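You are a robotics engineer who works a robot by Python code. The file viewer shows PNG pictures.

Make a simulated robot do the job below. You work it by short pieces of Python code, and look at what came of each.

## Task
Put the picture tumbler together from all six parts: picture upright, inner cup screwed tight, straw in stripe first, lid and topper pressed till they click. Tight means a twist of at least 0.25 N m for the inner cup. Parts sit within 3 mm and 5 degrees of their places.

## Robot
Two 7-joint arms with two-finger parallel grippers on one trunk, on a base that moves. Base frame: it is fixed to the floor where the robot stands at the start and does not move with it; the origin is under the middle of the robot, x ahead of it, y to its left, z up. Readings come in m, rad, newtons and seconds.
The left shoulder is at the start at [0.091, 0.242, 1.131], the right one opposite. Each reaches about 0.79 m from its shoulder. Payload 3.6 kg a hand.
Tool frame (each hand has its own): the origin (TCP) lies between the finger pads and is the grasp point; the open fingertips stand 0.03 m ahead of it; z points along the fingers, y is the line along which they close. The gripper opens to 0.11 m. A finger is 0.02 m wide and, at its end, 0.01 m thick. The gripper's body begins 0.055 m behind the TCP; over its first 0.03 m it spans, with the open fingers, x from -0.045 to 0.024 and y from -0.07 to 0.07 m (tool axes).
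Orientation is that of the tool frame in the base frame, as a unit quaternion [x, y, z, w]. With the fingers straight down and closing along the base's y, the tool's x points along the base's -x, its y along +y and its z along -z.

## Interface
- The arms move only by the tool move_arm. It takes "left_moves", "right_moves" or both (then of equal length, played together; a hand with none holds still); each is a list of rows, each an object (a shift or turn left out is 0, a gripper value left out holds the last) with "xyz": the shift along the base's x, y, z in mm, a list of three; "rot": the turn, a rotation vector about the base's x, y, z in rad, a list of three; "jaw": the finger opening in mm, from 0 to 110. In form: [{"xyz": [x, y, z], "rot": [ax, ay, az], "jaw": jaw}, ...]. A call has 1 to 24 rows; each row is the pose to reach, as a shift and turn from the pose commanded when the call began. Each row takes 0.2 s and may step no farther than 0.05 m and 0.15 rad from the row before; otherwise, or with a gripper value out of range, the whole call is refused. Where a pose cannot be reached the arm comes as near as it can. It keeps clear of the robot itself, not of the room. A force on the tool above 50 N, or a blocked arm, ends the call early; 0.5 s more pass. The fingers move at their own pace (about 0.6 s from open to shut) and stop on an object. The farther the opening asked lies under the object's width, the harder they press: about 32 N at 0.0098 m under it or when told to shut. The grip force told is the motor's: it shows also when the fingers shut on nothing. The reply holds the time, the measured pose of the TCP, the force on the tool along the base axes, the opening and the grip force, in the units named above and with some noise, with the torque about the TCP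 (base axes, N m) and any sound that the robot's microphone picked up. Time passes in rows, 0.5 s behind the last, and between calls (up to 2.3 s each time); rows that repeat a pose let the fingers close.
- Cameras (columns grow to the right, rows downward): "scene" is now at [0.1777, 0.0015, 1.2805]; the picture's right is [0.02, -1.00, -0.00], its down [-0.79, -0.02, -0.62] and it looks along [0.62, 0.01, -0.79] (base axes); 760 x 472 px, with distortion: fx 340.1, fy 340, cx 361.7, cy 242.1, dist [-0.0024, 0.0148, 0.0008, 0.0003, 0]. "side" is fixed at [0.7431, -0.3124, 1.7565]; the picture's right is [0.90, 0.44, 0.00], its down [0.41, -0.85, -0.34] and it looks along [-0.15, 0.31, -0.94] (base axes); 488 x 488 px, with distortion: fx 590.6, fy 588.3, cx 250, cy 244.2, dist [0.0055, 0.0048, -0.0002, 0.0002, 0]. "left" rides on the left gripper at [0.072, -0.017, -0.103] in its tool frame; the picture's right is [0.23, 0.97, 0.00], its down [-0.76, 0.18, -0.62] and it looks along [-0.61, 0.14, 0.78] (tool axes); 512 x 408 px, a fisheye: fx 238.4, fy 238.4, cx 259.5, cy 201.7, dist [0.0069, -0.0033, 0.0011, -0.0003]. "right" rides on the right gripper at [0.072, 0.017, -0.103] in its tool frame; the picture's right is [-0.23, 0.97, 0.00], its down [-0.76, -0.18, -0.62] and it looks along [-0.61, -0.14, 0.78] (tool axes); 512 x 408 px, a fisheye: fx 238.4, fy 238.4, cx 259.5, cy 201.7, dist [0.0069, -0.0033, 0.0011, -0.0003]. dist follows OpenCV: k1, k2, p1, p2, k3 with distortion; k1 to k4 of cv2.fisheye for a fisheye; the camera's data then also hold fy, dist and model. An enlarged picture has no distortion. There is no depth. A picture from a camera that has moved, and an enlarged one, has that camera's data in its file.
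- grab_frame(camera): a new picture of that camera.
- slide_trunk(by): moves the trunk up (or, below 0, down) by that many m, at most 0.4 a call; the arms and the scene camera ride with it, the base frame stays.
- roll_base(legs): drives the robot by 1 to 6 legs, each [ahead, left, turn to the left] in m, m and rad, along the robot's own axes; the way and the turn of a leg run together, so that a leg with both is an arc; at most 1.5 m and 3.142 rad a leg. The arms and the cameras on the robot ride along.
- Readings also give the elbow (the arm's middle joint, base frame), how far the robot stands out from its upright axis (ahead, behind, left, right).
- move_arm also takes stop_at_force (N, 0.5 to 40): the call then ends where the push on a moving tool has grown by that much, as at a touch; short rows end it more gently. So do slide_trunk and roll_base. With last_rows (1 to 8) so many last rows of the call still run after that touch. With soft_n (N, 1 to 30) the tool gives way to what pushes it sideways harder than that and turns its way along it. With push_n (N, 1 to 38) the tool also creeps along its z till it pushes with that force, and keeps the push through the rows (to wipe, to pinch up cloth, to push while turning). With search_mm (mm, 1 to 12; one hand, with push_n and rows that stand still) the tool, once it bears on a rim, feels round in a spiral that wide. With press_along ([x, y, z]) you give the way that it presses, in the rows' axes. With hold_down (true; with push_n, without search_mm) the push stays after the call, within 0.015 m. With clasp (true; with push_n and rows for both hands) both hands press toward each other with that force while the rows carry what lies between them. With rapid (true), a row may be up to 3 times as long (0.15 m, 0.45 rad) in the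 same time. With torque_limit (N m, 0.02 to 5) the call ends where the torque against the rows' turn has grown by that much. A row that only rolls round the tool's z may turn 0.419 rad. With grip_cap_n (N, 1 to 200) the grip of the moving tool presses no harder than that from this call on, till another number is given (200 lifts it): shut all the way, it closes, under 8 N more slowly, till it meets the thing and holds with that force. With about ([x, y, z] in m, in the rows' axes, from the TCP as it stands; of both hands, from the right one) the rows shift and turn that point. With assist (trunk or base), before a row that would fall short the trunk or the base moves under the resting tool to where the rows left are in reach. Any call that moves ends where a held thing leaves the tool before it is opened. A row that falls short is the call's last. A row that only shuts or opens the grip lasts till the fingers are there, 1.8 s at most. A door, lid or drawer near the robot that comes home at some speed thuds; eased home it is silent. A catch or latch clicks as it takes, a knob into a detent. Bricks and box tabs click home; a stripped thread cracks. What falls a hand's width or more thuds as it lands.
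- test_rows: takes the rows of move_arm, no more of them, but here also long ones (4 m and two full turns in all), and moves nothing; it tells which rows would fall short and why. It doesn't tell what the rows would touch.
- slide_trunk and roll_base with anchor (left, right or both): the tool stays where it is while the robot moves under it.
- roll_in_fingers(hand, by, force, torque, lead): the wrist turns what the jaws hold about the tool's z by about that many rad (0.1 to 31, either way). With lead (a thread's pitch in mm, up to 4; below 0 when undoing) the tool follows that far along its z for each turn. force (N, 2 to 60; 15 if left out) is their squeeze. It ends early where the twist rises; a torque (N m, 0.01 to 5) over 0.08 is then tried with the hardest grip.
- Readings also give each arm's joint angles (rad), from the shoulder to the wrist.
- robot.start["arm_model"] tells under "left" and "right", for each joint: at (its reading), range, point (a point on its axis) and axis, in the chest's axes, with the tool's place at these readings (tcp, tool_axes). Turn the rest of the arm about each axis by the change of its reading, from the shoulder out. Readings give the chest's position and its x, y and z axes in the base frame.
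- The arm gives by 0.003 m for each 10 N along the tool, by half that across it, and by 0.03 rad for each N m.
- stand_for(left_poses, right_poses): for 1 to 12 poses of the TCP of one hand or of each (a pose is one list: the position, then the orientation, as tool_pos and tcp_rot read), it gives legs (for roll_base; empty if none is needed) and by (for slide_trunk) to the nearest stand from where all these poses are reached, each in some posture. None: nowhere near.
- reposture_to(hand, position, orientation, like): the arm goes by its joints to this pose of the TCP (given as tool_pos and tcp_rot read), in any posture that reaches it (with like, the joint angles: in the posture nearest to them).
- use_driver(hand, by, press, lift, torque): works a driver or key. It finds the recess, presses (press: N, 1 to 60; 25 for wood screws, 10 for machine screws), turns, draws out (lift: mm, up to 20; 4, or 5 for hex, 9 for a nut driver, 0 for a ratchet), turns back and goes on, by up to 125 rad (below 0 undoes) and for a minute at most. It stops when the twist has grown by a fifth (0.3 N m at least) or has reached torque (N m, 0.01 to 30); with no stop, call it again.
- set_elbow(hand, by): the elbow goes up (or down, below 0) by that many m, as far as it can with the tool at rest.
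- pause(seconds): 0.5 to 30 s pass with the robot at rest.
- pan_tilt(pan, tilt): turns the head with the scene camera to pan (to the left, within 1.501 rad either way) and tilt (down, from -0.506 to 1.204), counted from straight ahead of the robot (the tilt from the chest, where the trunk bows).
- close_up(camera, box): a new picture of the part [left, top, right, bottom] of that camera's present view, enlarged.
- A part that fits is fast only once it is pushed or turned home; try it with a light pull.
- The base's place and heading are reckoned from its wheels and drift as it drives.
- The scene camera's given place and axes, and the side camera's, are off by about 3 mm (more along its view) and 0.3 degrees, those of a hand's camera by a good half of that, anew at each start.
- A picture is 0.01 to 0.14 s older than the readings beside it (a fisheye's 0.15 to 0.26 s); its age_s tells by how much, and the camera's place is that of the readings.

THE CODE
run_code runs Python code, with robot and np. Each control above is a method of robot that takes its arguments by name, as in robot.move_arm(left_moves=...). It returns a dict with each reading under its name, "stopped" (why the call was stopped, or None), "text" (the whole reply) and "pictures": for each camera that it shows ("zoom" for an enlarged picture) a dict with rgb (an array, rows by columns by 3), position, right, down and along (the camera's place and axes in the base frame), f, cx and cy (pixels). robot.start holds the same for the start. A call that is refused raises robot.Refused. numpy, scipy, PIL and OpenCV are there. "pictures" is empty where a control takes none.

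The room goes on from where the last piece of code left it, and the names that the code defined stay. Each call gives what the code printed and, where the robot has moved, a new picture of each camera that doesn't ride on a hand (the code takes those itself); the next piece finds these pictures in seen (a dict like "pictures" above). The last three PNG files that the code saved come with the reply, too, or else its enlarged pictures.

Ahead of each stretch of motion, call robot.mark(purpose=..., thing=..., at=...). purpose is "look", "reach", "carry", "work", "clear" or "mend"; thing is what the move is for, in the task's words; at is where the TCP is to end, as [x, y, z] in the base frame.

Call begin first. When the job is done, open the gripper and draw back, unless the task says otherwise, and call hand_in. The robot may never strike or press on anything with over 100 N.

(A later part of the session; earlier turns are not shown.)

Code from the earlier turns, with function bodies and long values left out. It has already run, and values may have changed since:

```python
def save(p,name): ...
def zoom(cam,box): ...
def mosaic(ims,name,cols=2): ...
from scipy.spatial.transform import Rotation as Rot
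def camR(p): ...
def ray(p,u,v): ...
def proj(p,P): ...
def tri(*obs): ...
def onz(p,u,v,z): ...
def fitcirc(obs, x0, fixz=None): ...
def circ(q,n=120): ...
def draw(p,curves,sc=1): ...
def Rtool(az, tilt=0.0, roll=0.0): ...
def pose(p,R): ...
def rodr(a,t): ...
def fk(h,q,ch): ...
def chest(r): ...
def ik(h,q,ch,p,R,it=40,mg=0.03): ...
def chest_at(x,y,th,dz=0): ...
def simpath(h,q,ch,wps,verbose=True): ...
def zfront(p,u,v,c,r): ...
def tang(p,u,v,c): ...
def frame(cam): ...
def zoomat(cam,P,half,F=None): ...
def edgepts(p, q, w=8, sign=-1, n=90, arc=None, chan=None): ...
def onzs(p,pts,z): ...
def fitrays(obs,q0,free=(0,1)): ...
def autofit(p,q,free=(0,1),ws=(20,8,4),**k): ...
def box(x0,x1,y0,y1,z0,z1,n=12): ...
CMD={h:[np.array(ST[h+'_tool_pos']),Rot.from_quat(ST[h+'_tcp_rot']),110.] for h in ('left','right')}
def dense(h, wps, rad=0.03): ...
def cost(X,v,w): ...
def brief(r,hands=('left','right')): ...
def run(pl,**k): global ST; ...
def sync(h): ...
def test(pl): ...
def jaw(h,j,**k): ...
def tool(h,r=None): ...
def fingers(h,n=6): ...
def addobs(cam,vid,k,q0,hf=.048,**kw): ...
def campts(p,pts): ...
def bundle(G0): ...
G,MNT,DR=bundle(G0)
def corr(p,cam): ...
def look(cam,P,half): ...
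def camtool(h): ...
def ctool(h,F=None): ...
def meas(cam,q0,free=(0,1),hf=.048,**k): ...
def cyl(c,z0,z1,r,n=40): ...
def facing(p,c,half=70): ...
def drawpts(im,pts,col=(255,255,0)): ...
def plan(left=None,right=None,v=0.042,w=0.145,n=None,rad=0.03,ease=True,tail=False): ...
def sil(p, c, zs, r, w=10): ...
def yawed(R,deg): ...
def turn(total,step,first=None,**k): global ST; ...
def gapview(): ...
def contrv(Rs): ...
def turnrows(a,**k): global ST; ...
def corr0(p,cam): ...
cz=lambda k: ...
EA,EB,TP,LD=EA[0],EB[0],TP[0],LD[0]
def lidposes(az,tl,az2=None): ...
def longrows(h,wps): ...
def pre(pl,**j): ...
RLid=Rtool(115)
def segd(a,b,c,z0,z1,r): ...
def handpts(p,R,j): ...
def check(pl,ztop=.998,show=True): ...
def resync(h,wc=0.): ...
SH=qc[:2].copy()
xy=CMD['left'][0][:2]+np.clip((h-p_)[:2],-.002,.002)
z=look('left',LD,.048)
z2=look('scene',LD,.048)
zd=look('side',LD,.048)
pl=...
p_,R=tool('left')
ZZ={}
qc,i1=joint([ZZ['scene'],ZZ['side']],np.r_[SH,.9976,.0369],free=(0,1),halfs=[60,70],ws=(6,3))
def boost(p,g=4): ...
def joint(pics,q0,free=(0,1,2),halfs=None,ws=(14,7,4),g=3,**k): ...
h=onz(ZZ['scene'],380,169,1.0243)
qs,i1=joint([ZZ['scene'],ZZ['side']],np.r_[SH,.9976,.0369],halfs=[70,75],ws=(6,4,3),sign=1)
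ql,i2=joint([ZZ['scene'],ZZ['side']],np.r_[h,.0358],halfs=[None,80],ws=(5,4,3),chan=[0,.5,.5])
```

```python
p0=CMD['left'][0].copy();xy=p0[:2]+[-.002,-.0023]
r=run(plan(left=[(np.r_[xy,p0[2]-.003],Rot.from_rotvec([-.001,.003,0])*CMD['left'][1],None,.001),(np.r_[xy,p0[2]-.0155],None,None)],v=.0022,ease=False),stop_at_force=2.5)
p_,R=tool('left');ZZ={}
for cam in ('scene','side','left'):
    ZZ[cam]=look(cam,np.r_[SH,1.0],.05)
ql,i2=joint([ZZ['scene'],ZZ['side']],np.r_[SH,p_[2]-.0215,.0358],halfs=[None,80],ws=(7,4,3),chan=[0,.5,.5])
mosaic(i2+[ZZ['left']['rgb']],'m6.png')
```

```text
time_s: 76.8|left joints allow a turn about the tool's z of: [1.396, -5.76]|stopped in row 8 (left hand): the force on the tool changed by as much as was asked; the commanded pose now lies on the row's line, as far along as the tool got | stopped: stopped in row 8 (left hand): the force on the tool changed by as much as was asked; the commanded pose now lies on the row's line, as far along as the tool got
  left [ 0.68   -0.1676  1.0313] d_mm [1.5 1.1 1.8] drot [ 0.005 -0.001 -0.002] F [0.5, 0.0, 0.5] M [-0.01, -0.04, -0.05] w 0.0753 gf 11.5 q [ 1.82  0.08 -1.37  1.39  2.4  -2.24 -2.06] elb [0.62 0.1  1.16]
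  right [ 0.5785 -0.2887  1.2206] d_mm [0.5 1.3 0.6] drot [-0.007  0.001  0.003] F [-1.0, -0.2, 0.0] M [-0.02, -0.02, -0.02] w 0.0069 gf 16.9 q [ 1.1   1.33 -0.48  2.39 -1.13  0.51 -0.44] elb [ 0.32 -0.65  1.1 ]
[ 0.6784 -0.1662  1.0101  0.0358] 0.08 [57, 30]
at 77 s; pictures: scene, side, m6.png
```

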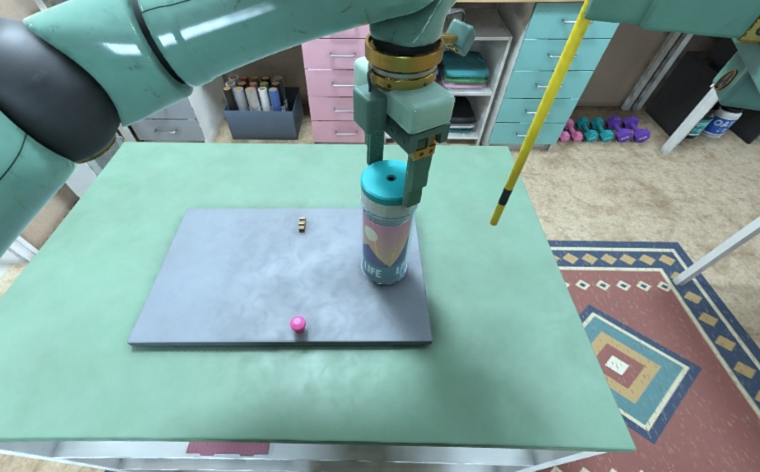

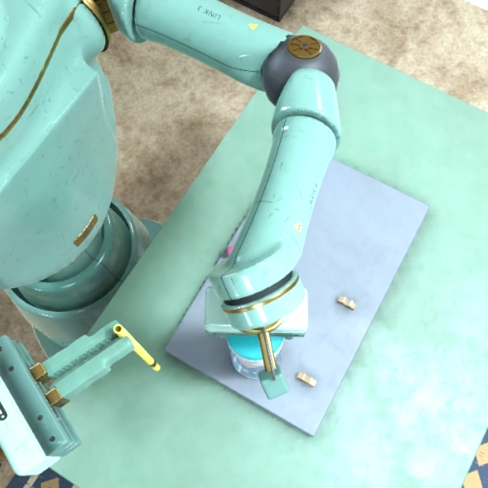

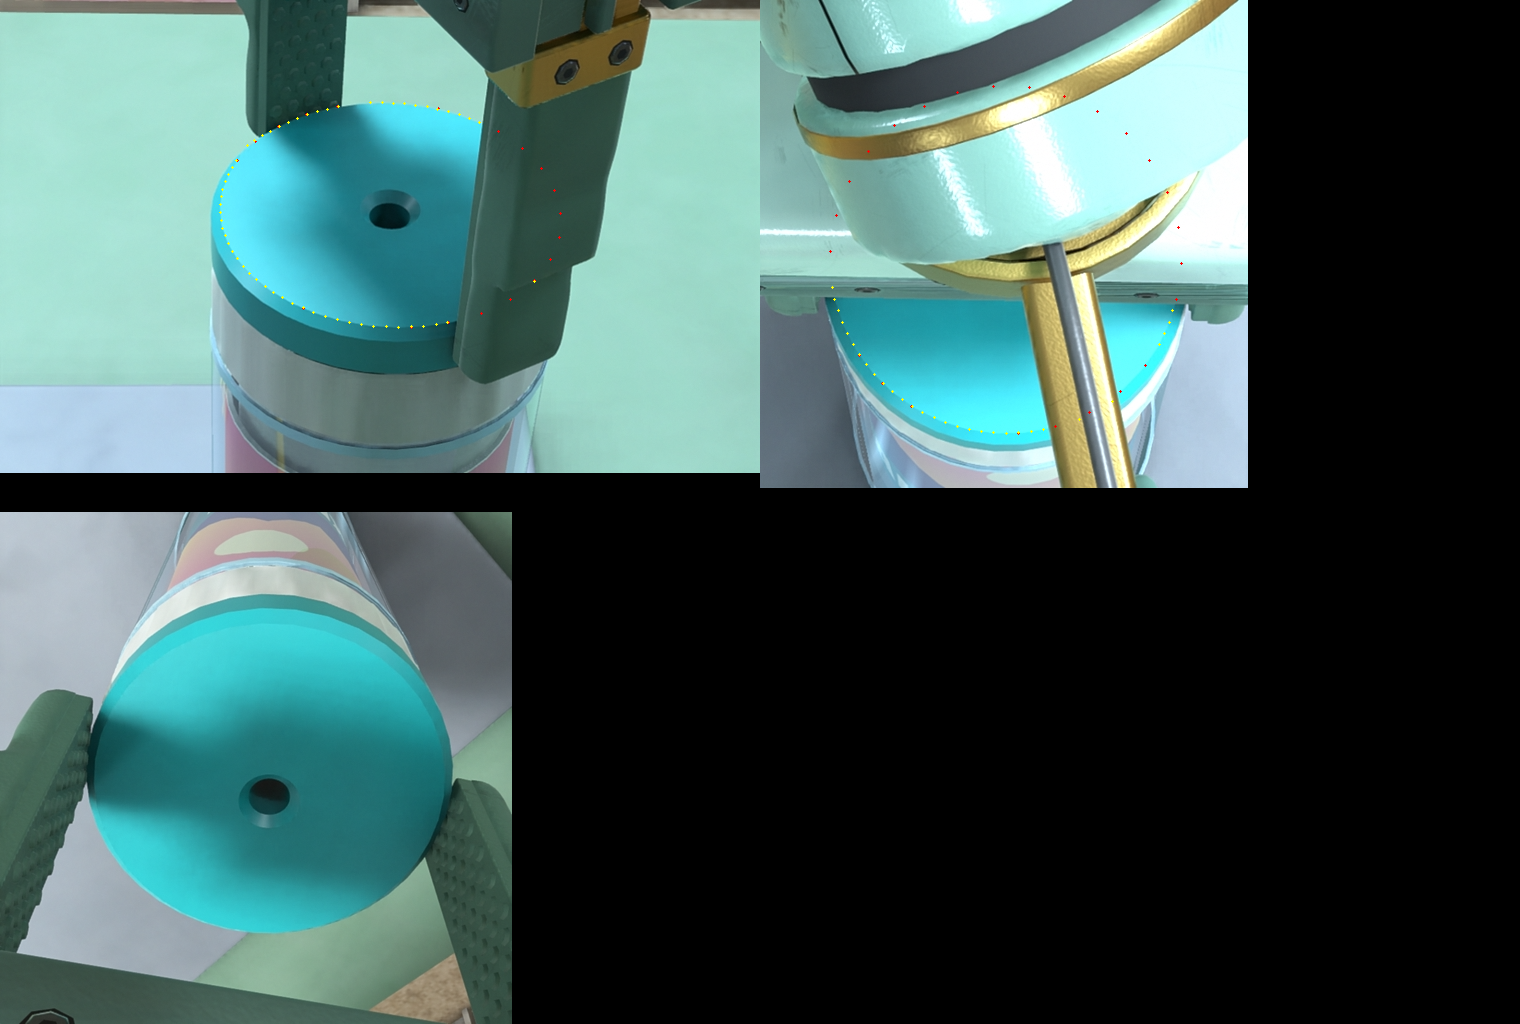

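```python
P,R=tool('right');tip0=R.apply([-.204,0,.028])+P;top0=R.apply([.026,0,.028])+P
za=look('scene',tip0+[0,0,.01],.02);zb=look('side',tip0,.02);zc=look('side',top0,.02);zd=look('right',top0,.03)
mosaic([draw(za,[[tip0]]),draw(zb,[[tip0]]),draw(zc,[[top0]]),draw(zd,[[top0]])],'m6.png')
print(tip0,top0,ctool('right')[0])
```

```text
[ 0.5914 -0.2654  1.0164] [ 0.5916 -0.2638  1.2464] [ 0.5781 -0.288   1.2195]
at 77 s; pictures: m6.png
```

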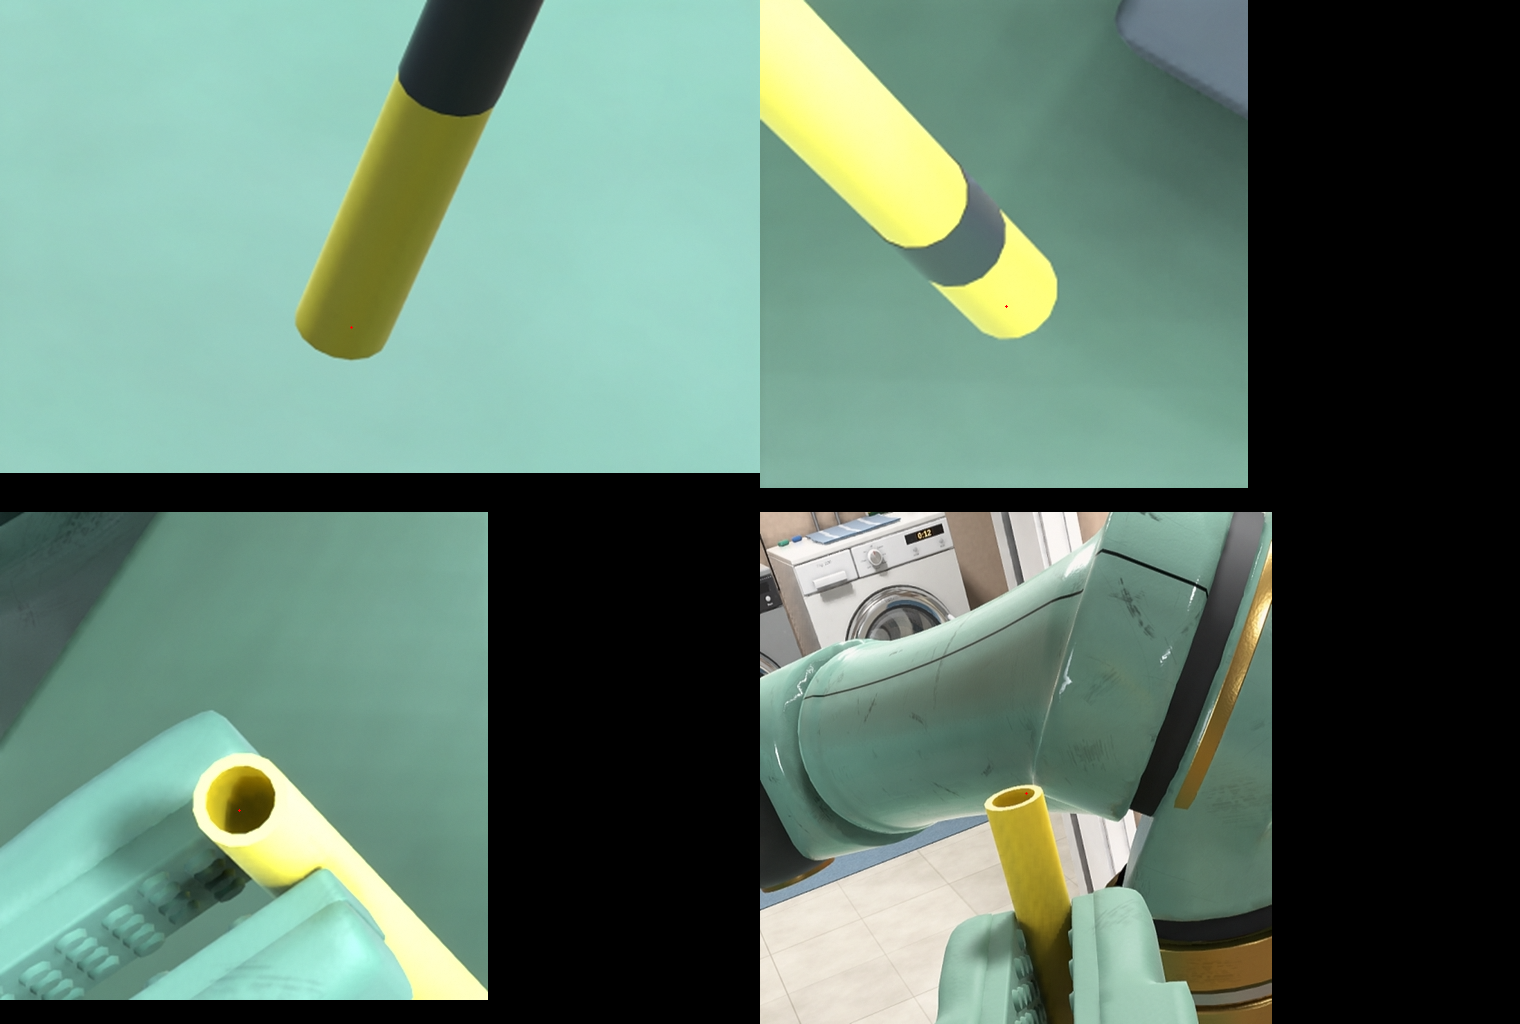

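```python
qt,_=joint([za,zb],np.r_[tri((za,342,325),(zb,250,291))[0],.004],halfs=[75,75],ws=(6,4,3),sign=0)
tip=qt[:3];top=onz(zc,240.5,288,tip[2]+.2293);u=(top-tip)/np.linalg.norm(top-tip);print(tip,top,u)
fix=Rot.from_rotvec(np.cross(u,[0,0,1]));RI2=fix*CMD['right'][1];off=fix.apply(tip-CMD['right'][0]);print(off)
HO=np.array([.679,-.1663,1.0101]);tgt=HO+[0,0,.008]-off
resync('left');CMD['left'][2]=92;pL=CMD['left'][0];RT=Rtool(170)
pl=plan(left=[(pL+[0,0,.05],None,92,.025),(np.r_[TP[:2]+[.01,0],1.06],Rtool(155),60,.05),(np.r_[TP[:2],.93],RT,40,.03),(np.r_[TP[:2],.884],RT,38)],tail=True)
n=len(pl[0]['left_moves']);pr=plan(right=[(tgt+[-.03,-.035,.012],RI2,None,.02),(tgt,None,None)],n=n-6,tail=True)
pl[0]['right_moves']=[dict(jaw=0)]*5+pr[0]['right_moves'];pl[1].update(pr[1])
check(pl,ztop=1.011);t=robot.test_rows(**pl[0])['text'];print(t)
if t.startswith('every row'):
    robot.mark(purpose='clear',thing='lid',at=[float(x) for x in pL]);jaw('left',92)
    robot.mark(purpose='carry',thing='straw',at=[float(x) for x in tgt]);run(pl)
    ZZ={c:look(c,HO+[0,0,.005],.022) for c in ('scene','side')}
    mosaic([draw(ZZ[c],[circ(np.r_[HO,.0063],12)]) for c in ZZ],'m6.png')
```

```text
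[ 0.5911 -0.2642  1.0172  0.004 ] 0.03 [38, 37]
[ 0.5911 -0.2642  1.0172] [ 0.5913 -0.263   1.2465] [0.0008 0.0052 1.    ]
[ 0.0133  0.0269 -0.2027]
0 l [ 0.68  -0.168  1.055] e0 hand 16 fore 218 | r [ 0.578 -0.29   1.22 ] e0 hand 218 fore 374 |  hh 79 ff 267 hf 127
1 l [ 0.667 -0.15   1.079] e0 hand 38 fore 246 | r [ 0.578 -0.29   1.22 ] e0 hand 218 fore 374 |  hh 75 ff 275 hf 135
2 l [ 0.649 -0.124  1.075] e0 hand 39 fore 251 | r [ 0.578 -0.29   1.22 ] e0 hand 218 fore 374 |  hh 89 ff 291 hf 150
3 l [ 0.631 -0.097  1.07 ] e0 hand 48 fore 254 | r [ 0.578 -0.29   1.22 ] e0 hand 218 fore 374 |  hh 107 ff 308 hf 168
4 l [ 0.613 -0.071  1.066] e0 hand 67 fore 257 | r [ 0.578 -0.29   1.22 ] e0 hand 218 fore 374 |  hh 128 ff 328 hf 189
5 l [ 0.596 -0.047  1.055] e0 hand 85 fore 257 | r [ 0.588 -0.279  1.222] e0 hand 215 fore 363 |  hh 143 ff 334 hf 199
6 l [ 0.584 -0.033  1.024] e0 hand 98 fore 239 | r [ 0.606 -0.26   1.226] e0 hand 211 fore 345 |  hh 149 ff 326 hf 196
7 l [ 0.581 -0.032  0.985] e0 hand 77 fore 208 | r [ 0.623 -0.242  1.23 ] e0 hand 206 fore 328 |  hh 158 ff 311 hf 188
8 l [ 0.578 -0.032  0.945] e0 hand 51 fore 180 | r [ 0.641 -0.222  1.23 ] e0 hand 193 fore 310 |  hh 176 ff 303 hf 191
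9 l [ 0.577 -0.032  0.905] e0 hand 45 fore 156 | r [ 0.657 -0.203  1.224] e0 hand 177 fore 289 |  hh 195 ff 299 hf 201
10 l [ 0.577 -0.032  0.886] e0 hand 45 fore 146 | r [ 0.665 -0.194  1.221] e0 hand 170 fore 278 |  hh 206 ff 299 hf 208
11 l [ 0.577 -0.032  0.884] e0 hand 45 fore 145 | r [ 0.666 -0.193  1.221] e0 hand 170 fore 277 |  hh 207 ff 299 hf 209
every row is in reach
time_s: 77.3|left joints allow a turn about the tool's z of: [1.396, -5.76] | stopped: None
  left [ 0.6802 -0.1684  1.0315] d_mm [ 0.7 -0.3 -0.2] drot [-0.    -0.     0.001] F [0.9, 0.3, 0.2] M [0.02, 0.0, -0.01] w 0.0925 gf 0.1 q [ 1.82  0.08 -1.37  1.39  2.4  -2.24 -2.07] elb [0.62 0.1  1.15]
  right [ 0.5785 -0.2887  1.2206] d_mm [0.5 1.3 0.6] drot [-0.008 -0.     0.004] F [0.0, -0.1, 1.3] M [-0.01, 0.02, 0.02] w 0.0069 gf 16.2 q [ 1.1   1.33 -0.48  2.39 -1.13  0.51 -0.44] elb [ 0.32 -0.65  1.1 ]
time_s: 80.9|left joints allow a turn about the tool's z of: [2.094, -4.538]|right joints allow a turn about the tool's z of: [3.84, -4.538] | stopped: None
  left [ 0.5786 -0.0333  0.8819] d_mm [ 2.  -1.  -2.1] drot [-0.    -0.002  0.   ] F [0.6, -0.3, -0.2] M [0.0, -0.01, 0.0] w 0.0392 gf 0.1 q [ 1.69  0.56 -1.71  2.16  1.96 -1.75 -1.08] elb [0.6  0.25 1.1 ]
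  right [ 0.6657 -0.1916  1.2226] d_mm [-0.   1.6  1.8] drot [-0.012  0.    -0.   ] F [0.2, 1.5, 0.2] M [-0.01, 0.01, 0.01] w 0.0069 gf 17.0 q [ 1.47  0.85 -0.9   2.15 -1.83  0.57  0.03] elb [ 0.46 -0.58  1.08]
at 81 s; pictures: scene, side, m6.png
```

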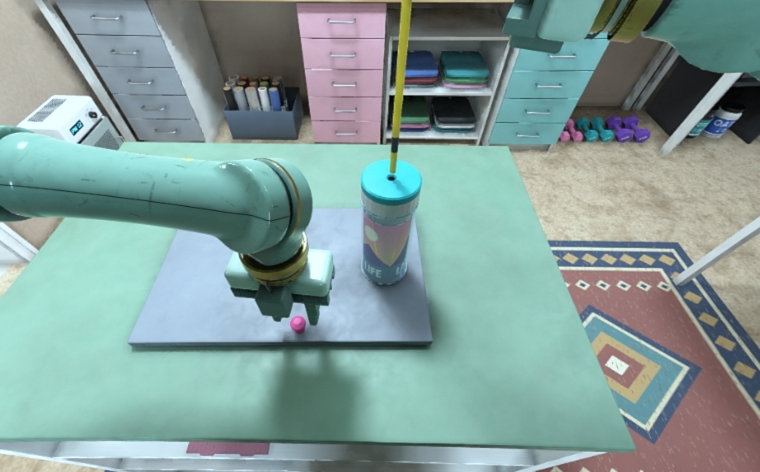

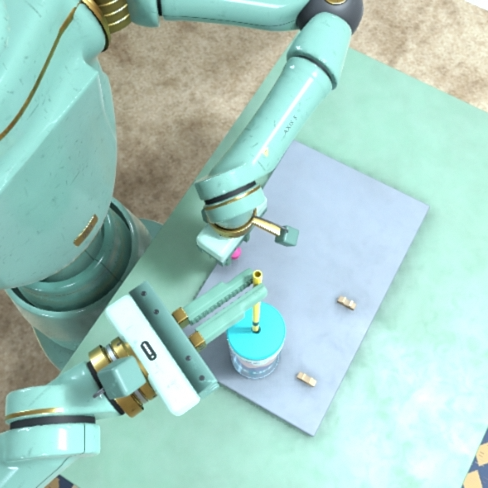

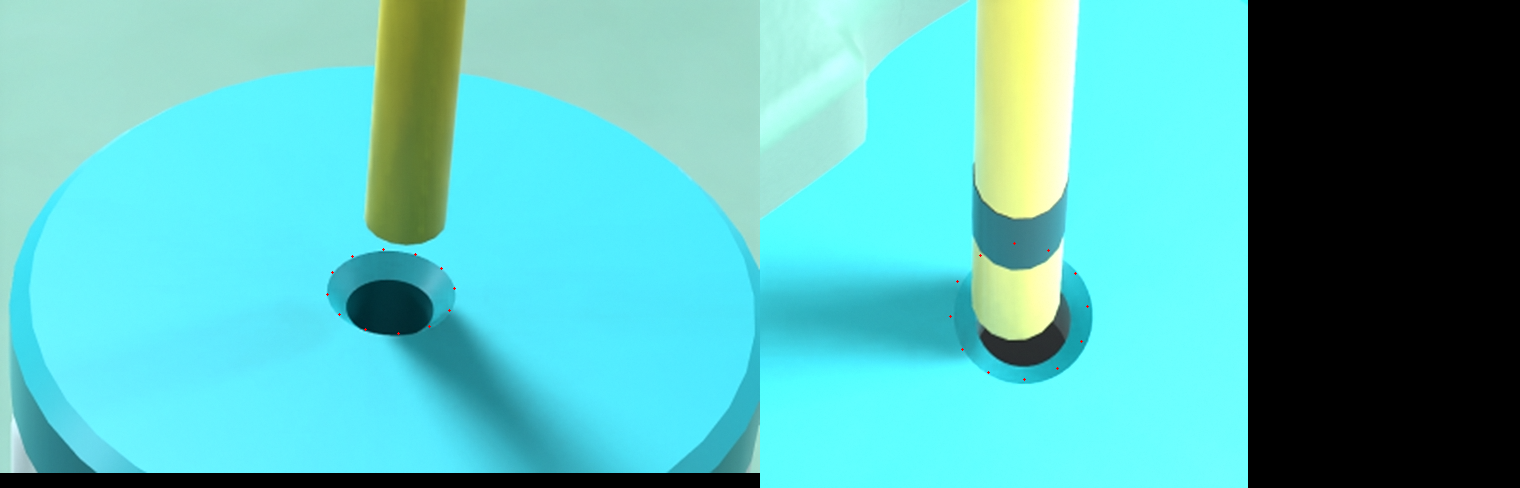

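```python
pics=[ZZ['scene'],ZZ['side']]
qh,_=joint(pics,np.r_[HO,.0063],halfs=[None,110],ws=(6,4,3),sign=0)
qt,_=joint(pics,np.r_[tri((pics[0],405,220),(pics[1],256,297))[0],.004],halfs=[75,75],ws=(5,3),sign=0)
zc=look('side',qt[:3]+[0,0,.2293],.015);qq,ii=joint([zc],np.r_[onz(corr(seen['side'],'side'),257.7,274.5,qt[2]+.2293),.0029],free=(0,1),ws=(10,5,3),sign=1)
print('tip-hole',(qt-qh)[:3]*1000,'top-hole',(qq-qh)[:3]*1000)
HO=qh[:3].copy();tip=qt[:3];u=(qq[:3]-tip)/.2293
fix=Rot.from_rotvec(np.cross(u,[0,0,1]));RI3=fix*CMD['right'][1];off=fix.apply(tip-CMD['right'][0]);print(fix.as_rotvec())
if np.abs(qt-qh)[:2].max()<.004 and fix.magnitude()<.03:
    robot.mark(purpose='work',thing='straw',at=[.666,-.193,1.034])
    r=run(plan(right=[(HO+[0,0,.003]-off,RI3,None,.001),(HO+[0,0,-.025]-off,None,None)],v=.003,ease=False),stop_at_force=3)
    ZZ={c:look(c,HO+[0,0,.005],.022) for c in ('scene','side')}
    mosaic([draw(ZZ[c],[circ(np.r_[HO,.0063],12)]) for c in ZZ]+ii+[look('side',tool('right')[0]+tool('right')[1].apply([.02,0,.028]),.02)['rgb']],'m6.png')
```

```text
[ 0.6795 -0.1664  1.0096  0.0063] 0.03 [86, 55]
[ 0.6789 -0.167   1.0194  0.004 ] 0.04 [38, 38]
[ 0.6787 -0.1659  1.2487  0.0029] 0.02 [90]
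tip-hole [-0.6035 -0.5829  9.8509] top-hole [ -0.7442   0.4699 239.1509]
[ 0.0046  0.0006 -0.    ]
time_s: 83.7|right joints allow a turn about the tool's z of: [4.014, -4.363] | stopped: None
  left [ 0.5786 -0.0333  0.8819] d_mm [ 2.  -1.  -2.1] drot [-0.    -0.002  0.   ] F [0.1, 0.0, -0.1] M [0.01, -0.01, -0.02] w 0.0392 gf 0.1 q [ 1.69  0.56 -1.71  2.16  1.96 -1.75 -1.08] elb [0.6  0.25 1.1 ]
  right [ 0.6676 -0.1933  1.1858] d_mm [1.1 0.2 0. ] drot [-0.008 -0.002 -0.   ] F [-0.3, 0.5, -0.8] M [0.0, 0.01, 0.0] w 0.0069 gf 17.5 q [ 1.37  0.87 -0.92  2.18 -1.84  0.49 -0.  ] elb [ 0.45 -0.59  1.06]
at 84 s; pictures: scene, side, m6.png
```

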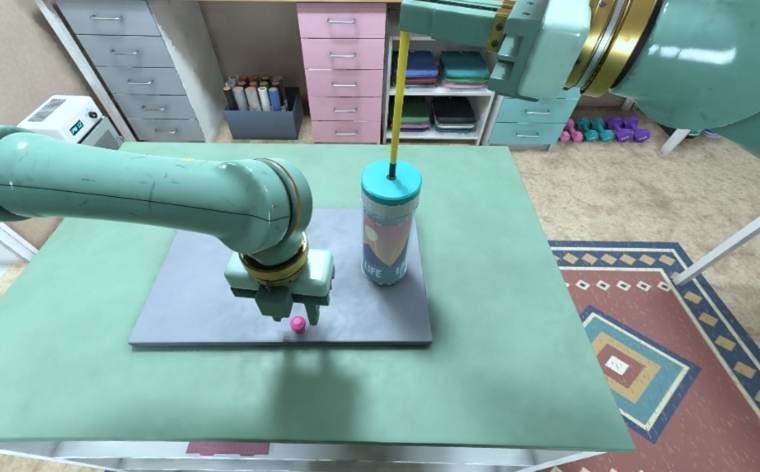

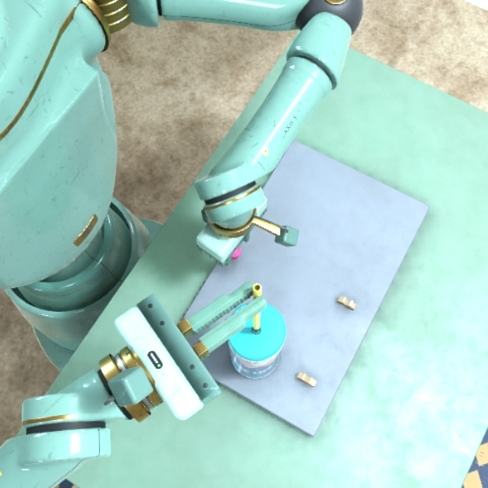

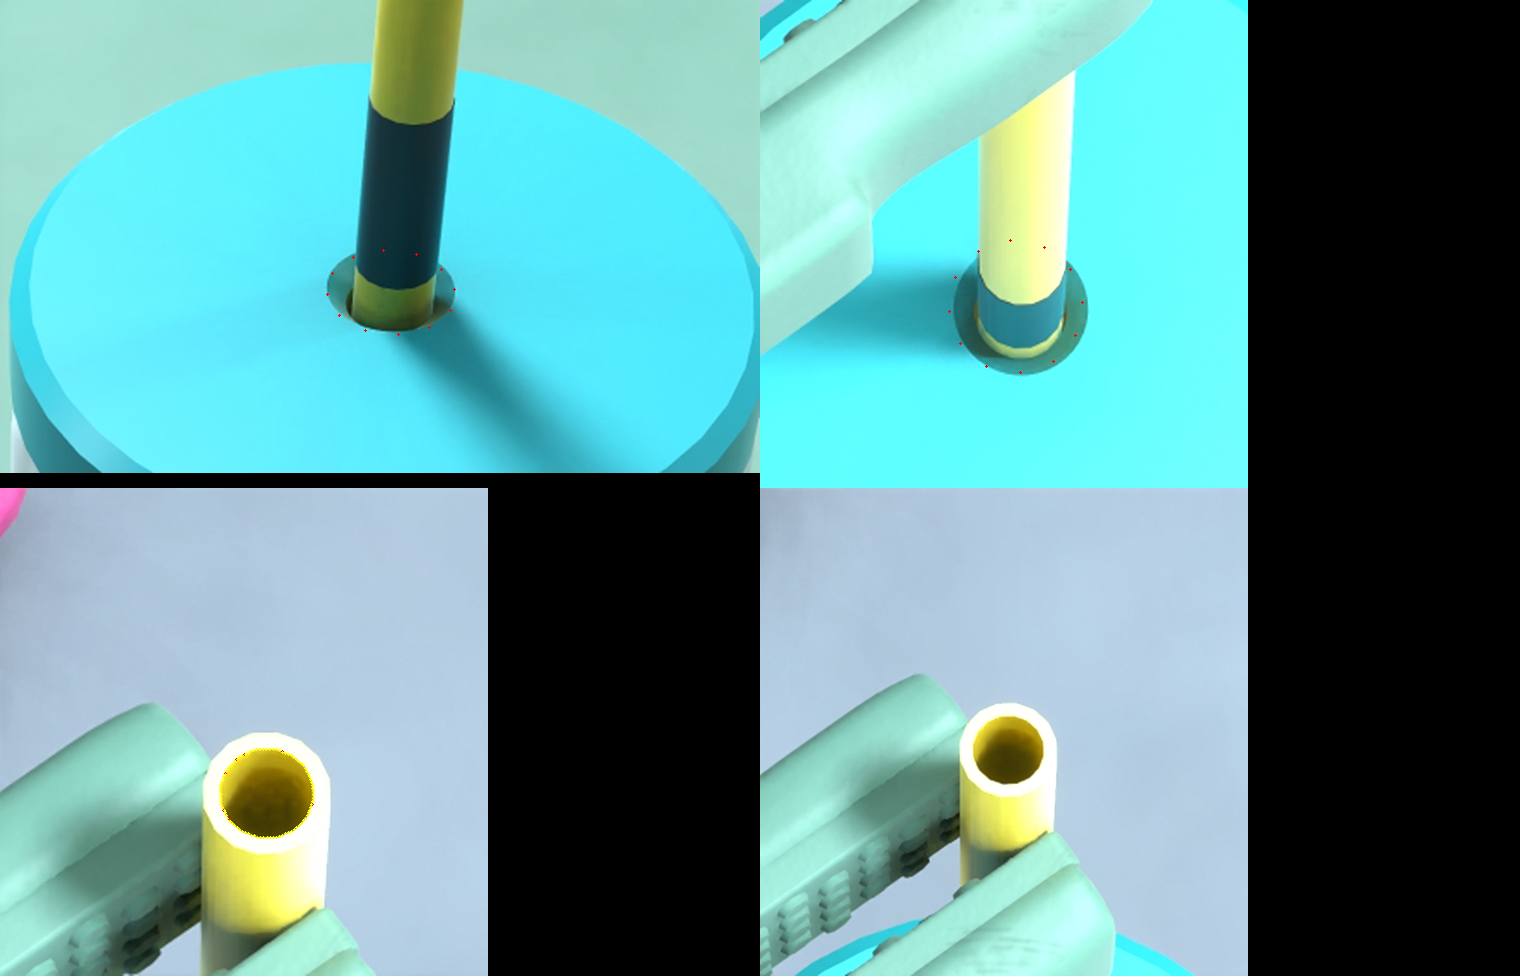

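```python
p0=CMD['right'][0].copy()
pl=plan(right=[([p0[0]-.0008,p0[1],1.025],None,None)],n=24,ease=False);t=robot.test_rows(**pl[0])['text'];print(t)
if t.startswith('every'):
    r=run(pl,stop_at_force=3.5)
    ZZ={c:look(c,HO+[0,0,.02],.045) for c in ('scene','side','right')}
    mosaic([draw(ZZ[c],[circ(np.r_[HO,.0063],12)]) for c in ZZ],'m6.png')
```

```text
every row is in reach
time_s: 90.8|right joints allow a turn about the tool's z of: [4.189, -3.84]|stopped in row 24 (right hand): the force on the tool changed by as much as was asked; the commanded pose now lies on the row's line, as far along as the tool got | stopped: stopped in row 24 (right hand): the force on the tool changed by as much as was asked; the commanded pose now lies on the row's line, as far along as the tool got
  left [ 0.5785 -0.0331  0.8821] d_mm [ 1.9 -0.8 -1.9] drot [-0.    -0.002  0.   ] F [0.1, 0.2, -0.3] M [0.01, 0.04, 0.02] w 0.0392 gf 0.0 q [ 1.69  0.56 -1.71  2.16  1.96 -1.75 -1.08] elb [0.6  0.25 1.1 ]
  right [ 0.6677 -0.1924  1.0319] d_mm [2.  1.1 6.9] drot [-0.006  0.004 -0.011] F [-0.8, 0.3, 0.5] M [0.05, 0.01, 0.0] w 0.0069 gf 16.1 q [ 1.09  0.92 -1.14  2.15 -1.61  0.13 -0.41] elb [ 0.42 -0.59  1.01]
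at 91 s; pictures: scene, side, m6.png
```

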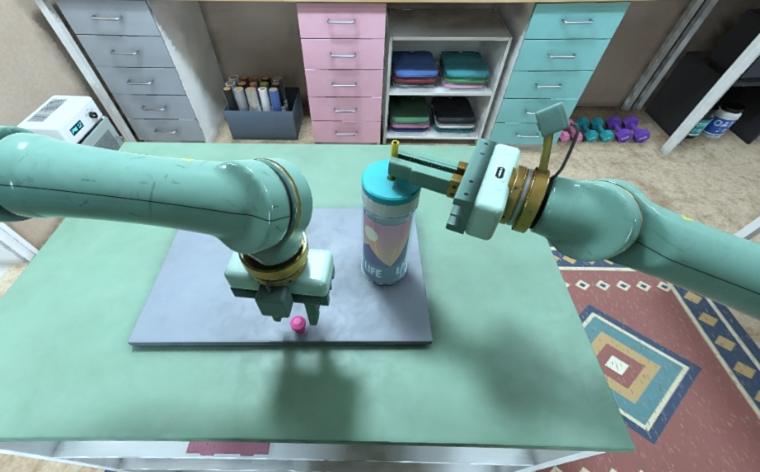

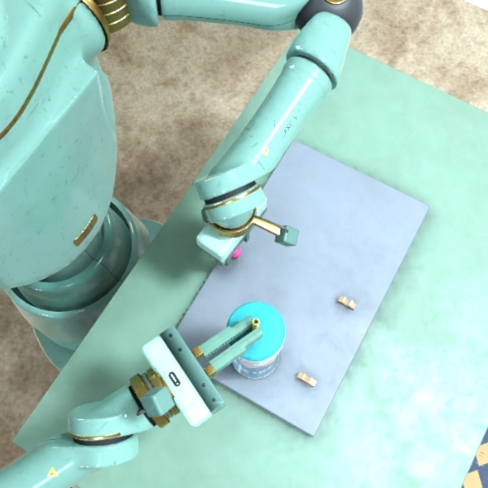

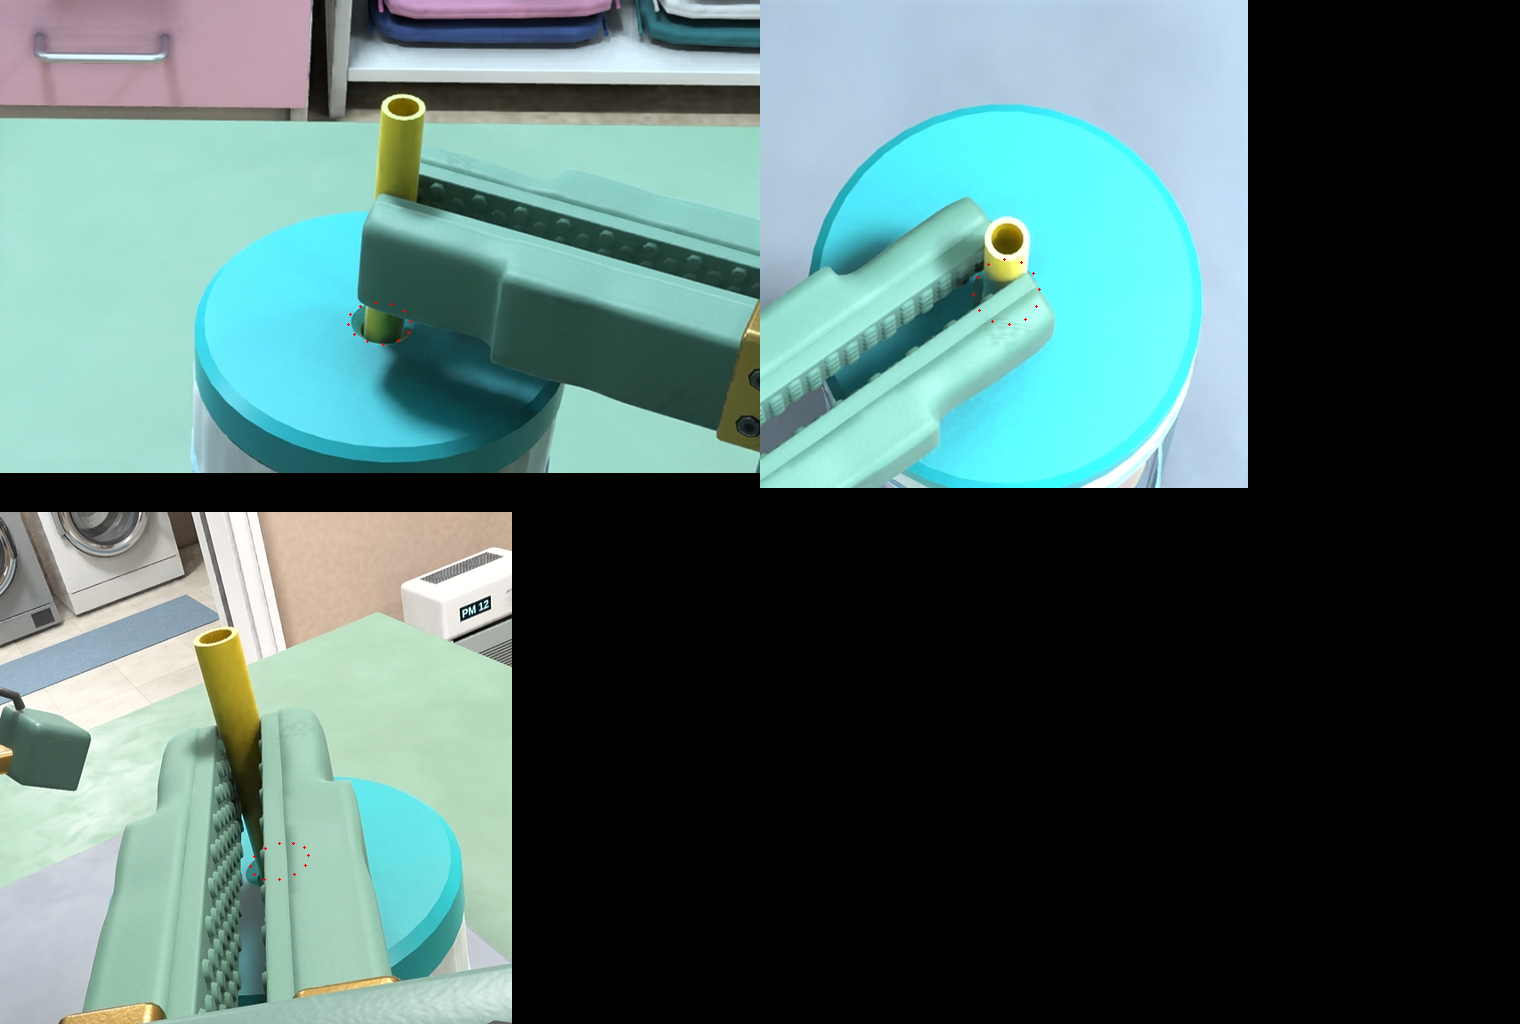

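```python
pics=[ZZ['scene'],ZZ['side']]
ql0,_=joint(pics,np.r_[HO,.0358],ws=(7,4,3),chan=[0,.5,.5]);ts0=tri((pics[0],403,107),(pics[1],247,238));print(ts0)
resync('right');P,R=CMD['right'][:2];ax=R.apply([0,0,.0275])+P;print('axis by hand',ax)
RP=Rtool(62,83,180);cpt=RP.apply([-.01,0,.0283]);AX=(ax[:2]+ql0[:2])/2
pl=plan(right=[(np.r_[AX,1.0135]-cpt,RP,15,.002),(np.r_[AX,1.0105]-cpt,None,15)],v=.004,w=.05)
for row in pl[0]['right_moves']: row['jaw']=15
pl=pre(pl,right=15);t=robot.test_rows(**pl[0])['text'];print(t)
robot.mark(purpose='work',thing='lid',at=[float(x) for x in np.r_[AX,1.008]-cpt])
if t.startswith('every'):
    run(pl)
    try:
        ST=robot.move_arm(right_moves=[dict()]*6,push_n=22,press_along=[0,0,-1]);brief(ST)
    except robot.Refused as e: print(e)
    ZZ={c:look(c,HO+[0,0,.012],.05) for c in ('scene','side','right')}
    ql1,ii=joint([ZZ['scene'],ZZ['side']],ql0,ws=(7,4,3),chan=[0,.5,.5])
    mosaic([ZZ[c]['rgb'] for c in ZZ],'m6.png')
```

```text
[ 0.6793 -0.167   1.0098  0.0358] 0.05 [60, 41]
(array([ 0.6795, -0.1673,  1.0601]), [np.float64(6.569337403305806e-05), np.float64(6.569337403311608e-05)])
axis by hand [ 0.6802 -0.1678  1.032 ]
every row is in reach
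time_s: 92.9|right joints allow a turn about the tool's z of: [4.363, -4.014] | stopped: None
  left [ 0.5787 -0.0331  0.8821] d_mm [ 2.1 -0.8 -1.9] drot [-0.    -0.002  0.   ] F [-0.6, 0.1, 1.2] M [-0.02, -0.02, 0.01] w 0.0392 gf 0.0 q [ 1.69  0.56 -1.71  2.16  1.96 -1.75 -1.08] elb [0.6  0.25 1.1 ]
  right [ 0.6672 -0.1928  1.0233] d_mm [ 0.1 -1.7 -0.6] drot [-0.002  0.002  0.006] F [-0.5, 0.9, -0.6] M [-0.04, -0.01, -0.01] w 0.0146 gf 0.0 q [ 1.15  0.93 -1.16  2.15 -1.8   0.28 -0.25] elb [ 0.42 -0.59  1.02]
time_s: 94.3|right joints allow a turn about the tool's z of: [4.363, -4.014]|heard: snap | stopped: None
  left [ 0.5763 -0.0336  0.8826] d_mm [-0.3 -1.3 -1.4] drot [-0.    -0.002  0.   ] F [-0.8, -0.6, 0.6] M [0.0, 0.02, 0.0] w 0.0392 gf 0.1 q [ 1.69  0.56 -1.71  2.16  1.96 -1.75 -1.08] elb [0.6  0.25 1.1 ]
  right [ 0.6659 -0.1914  1.0185] d_mm [-1.2 -0.3 -5.4] drot [ 0.021 -0.023  0.002] F [1.5, -2.2, 22.7] M [0.57, -0.23, 0.0] w 0.0146 gf 0.1 q [ 1.13  0.92 -1.17  2.14 -1.76  0.22 -0.31] elb [ 0.42 -0.59  1.01]
[ 0.6793 -0.1661  1.0083  0.0358] 0.06 [52, 39]
at 94 s; pictures: scene, side, m6.png
```

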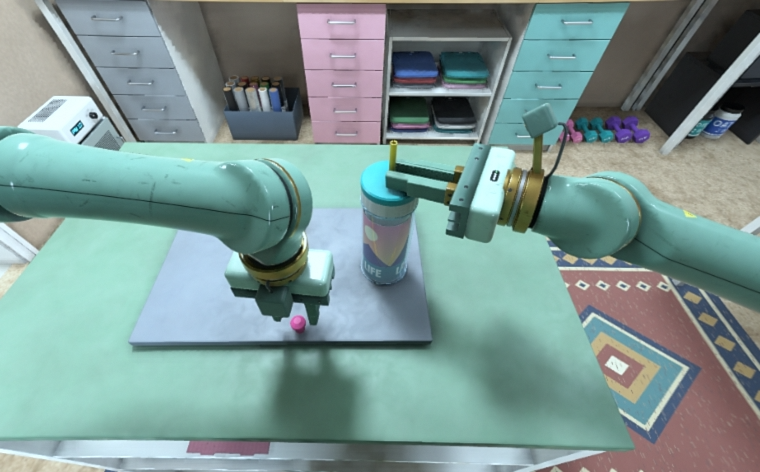

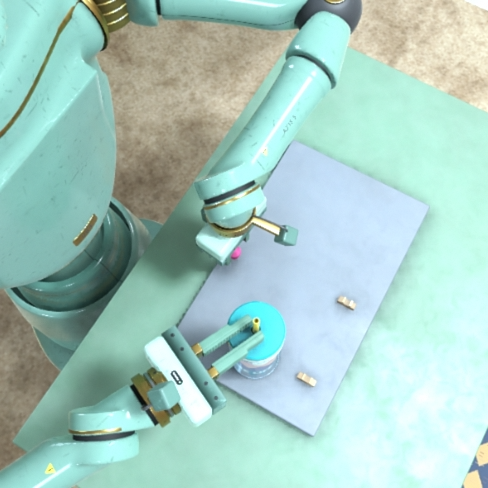

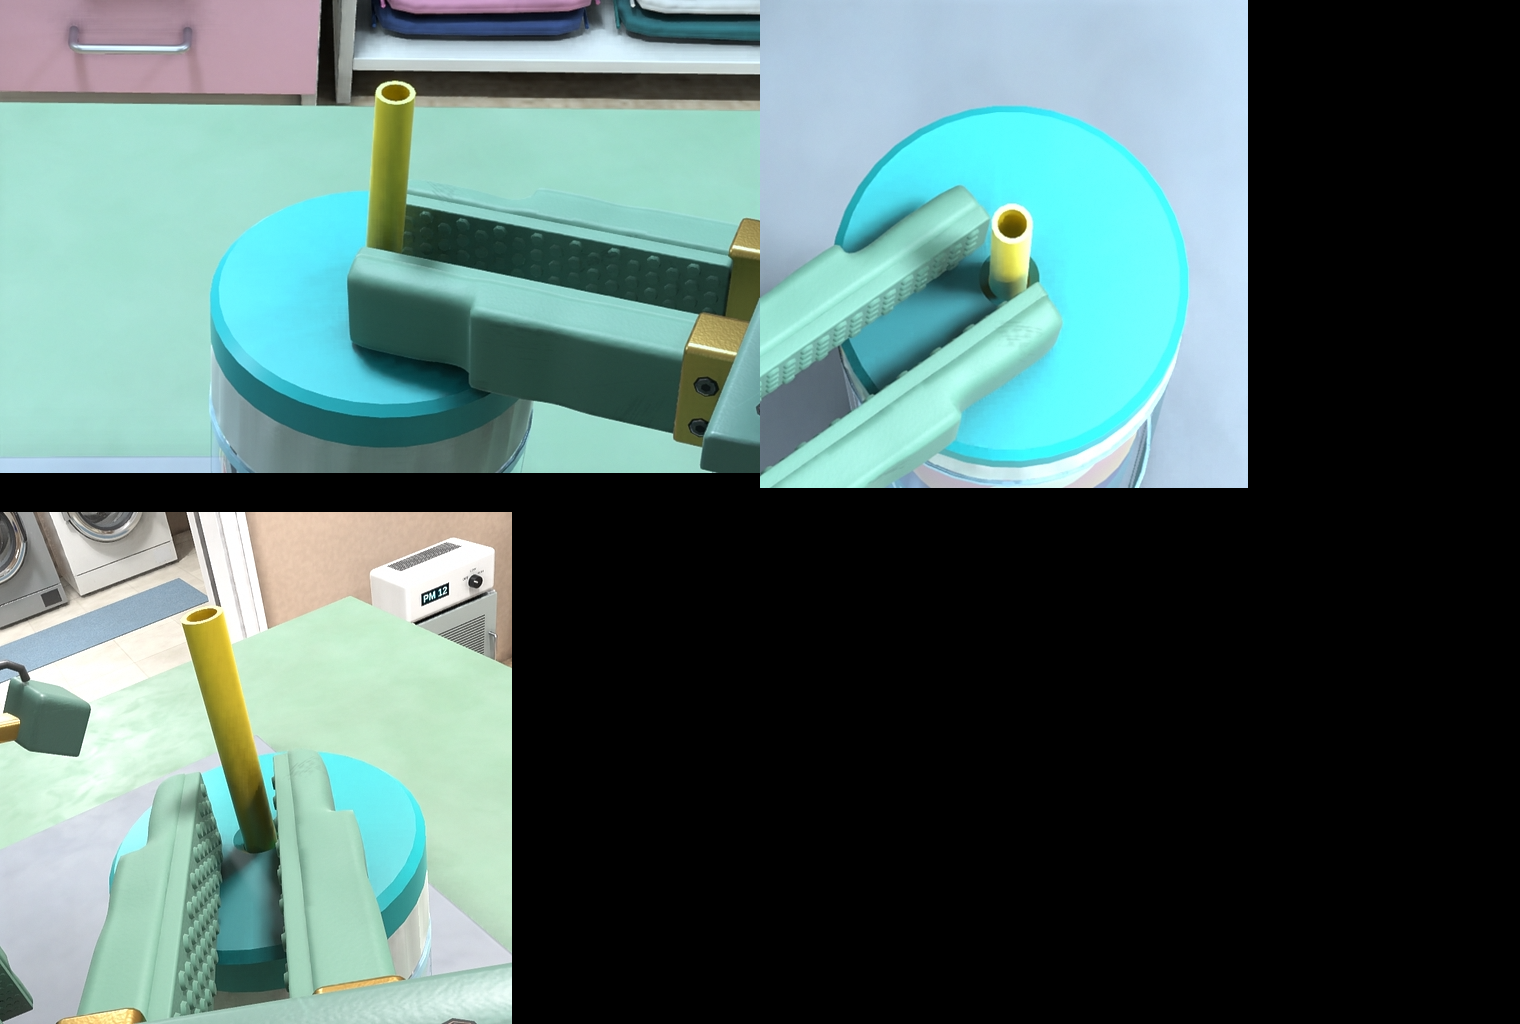

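```python
ts1=tri((ZZ['scene'],395,92.5),(ZZ['side'],253,223));print('straw top',ts1)
z=look('left',TP,.025);z2=look('scene',TP,.03);p_,R=ctool('left');print(p_)
q,ii=joint([z],np.r_[TP,.0049],free=(0,1),ws=(14,7,3),sign=0);print(q[:3]-p_)
q2,i2=joint([z2],np.r_[TP,.0049],free=(0,1),ws=(10,5,3),sign=0)
mosaic(ii+i2,'m6.png')
```

```text
straw top (array([ 0.6795, -0.1659,  1.0599]), [np.float64(0.00012520142900282938), np.float64(0.00012520142900279037)])
[ 0.5765 -0.0333  0.884 ]
[ 0.577  -0.0328  0.8448  0.0049] 0.04 [85]
[ 0.0005  0.0005 -0.0392]
[ 0.5767 -0.0324  0.8448  0.0049] 0.04 [90]
at 94 s; pictures: m6.png
```

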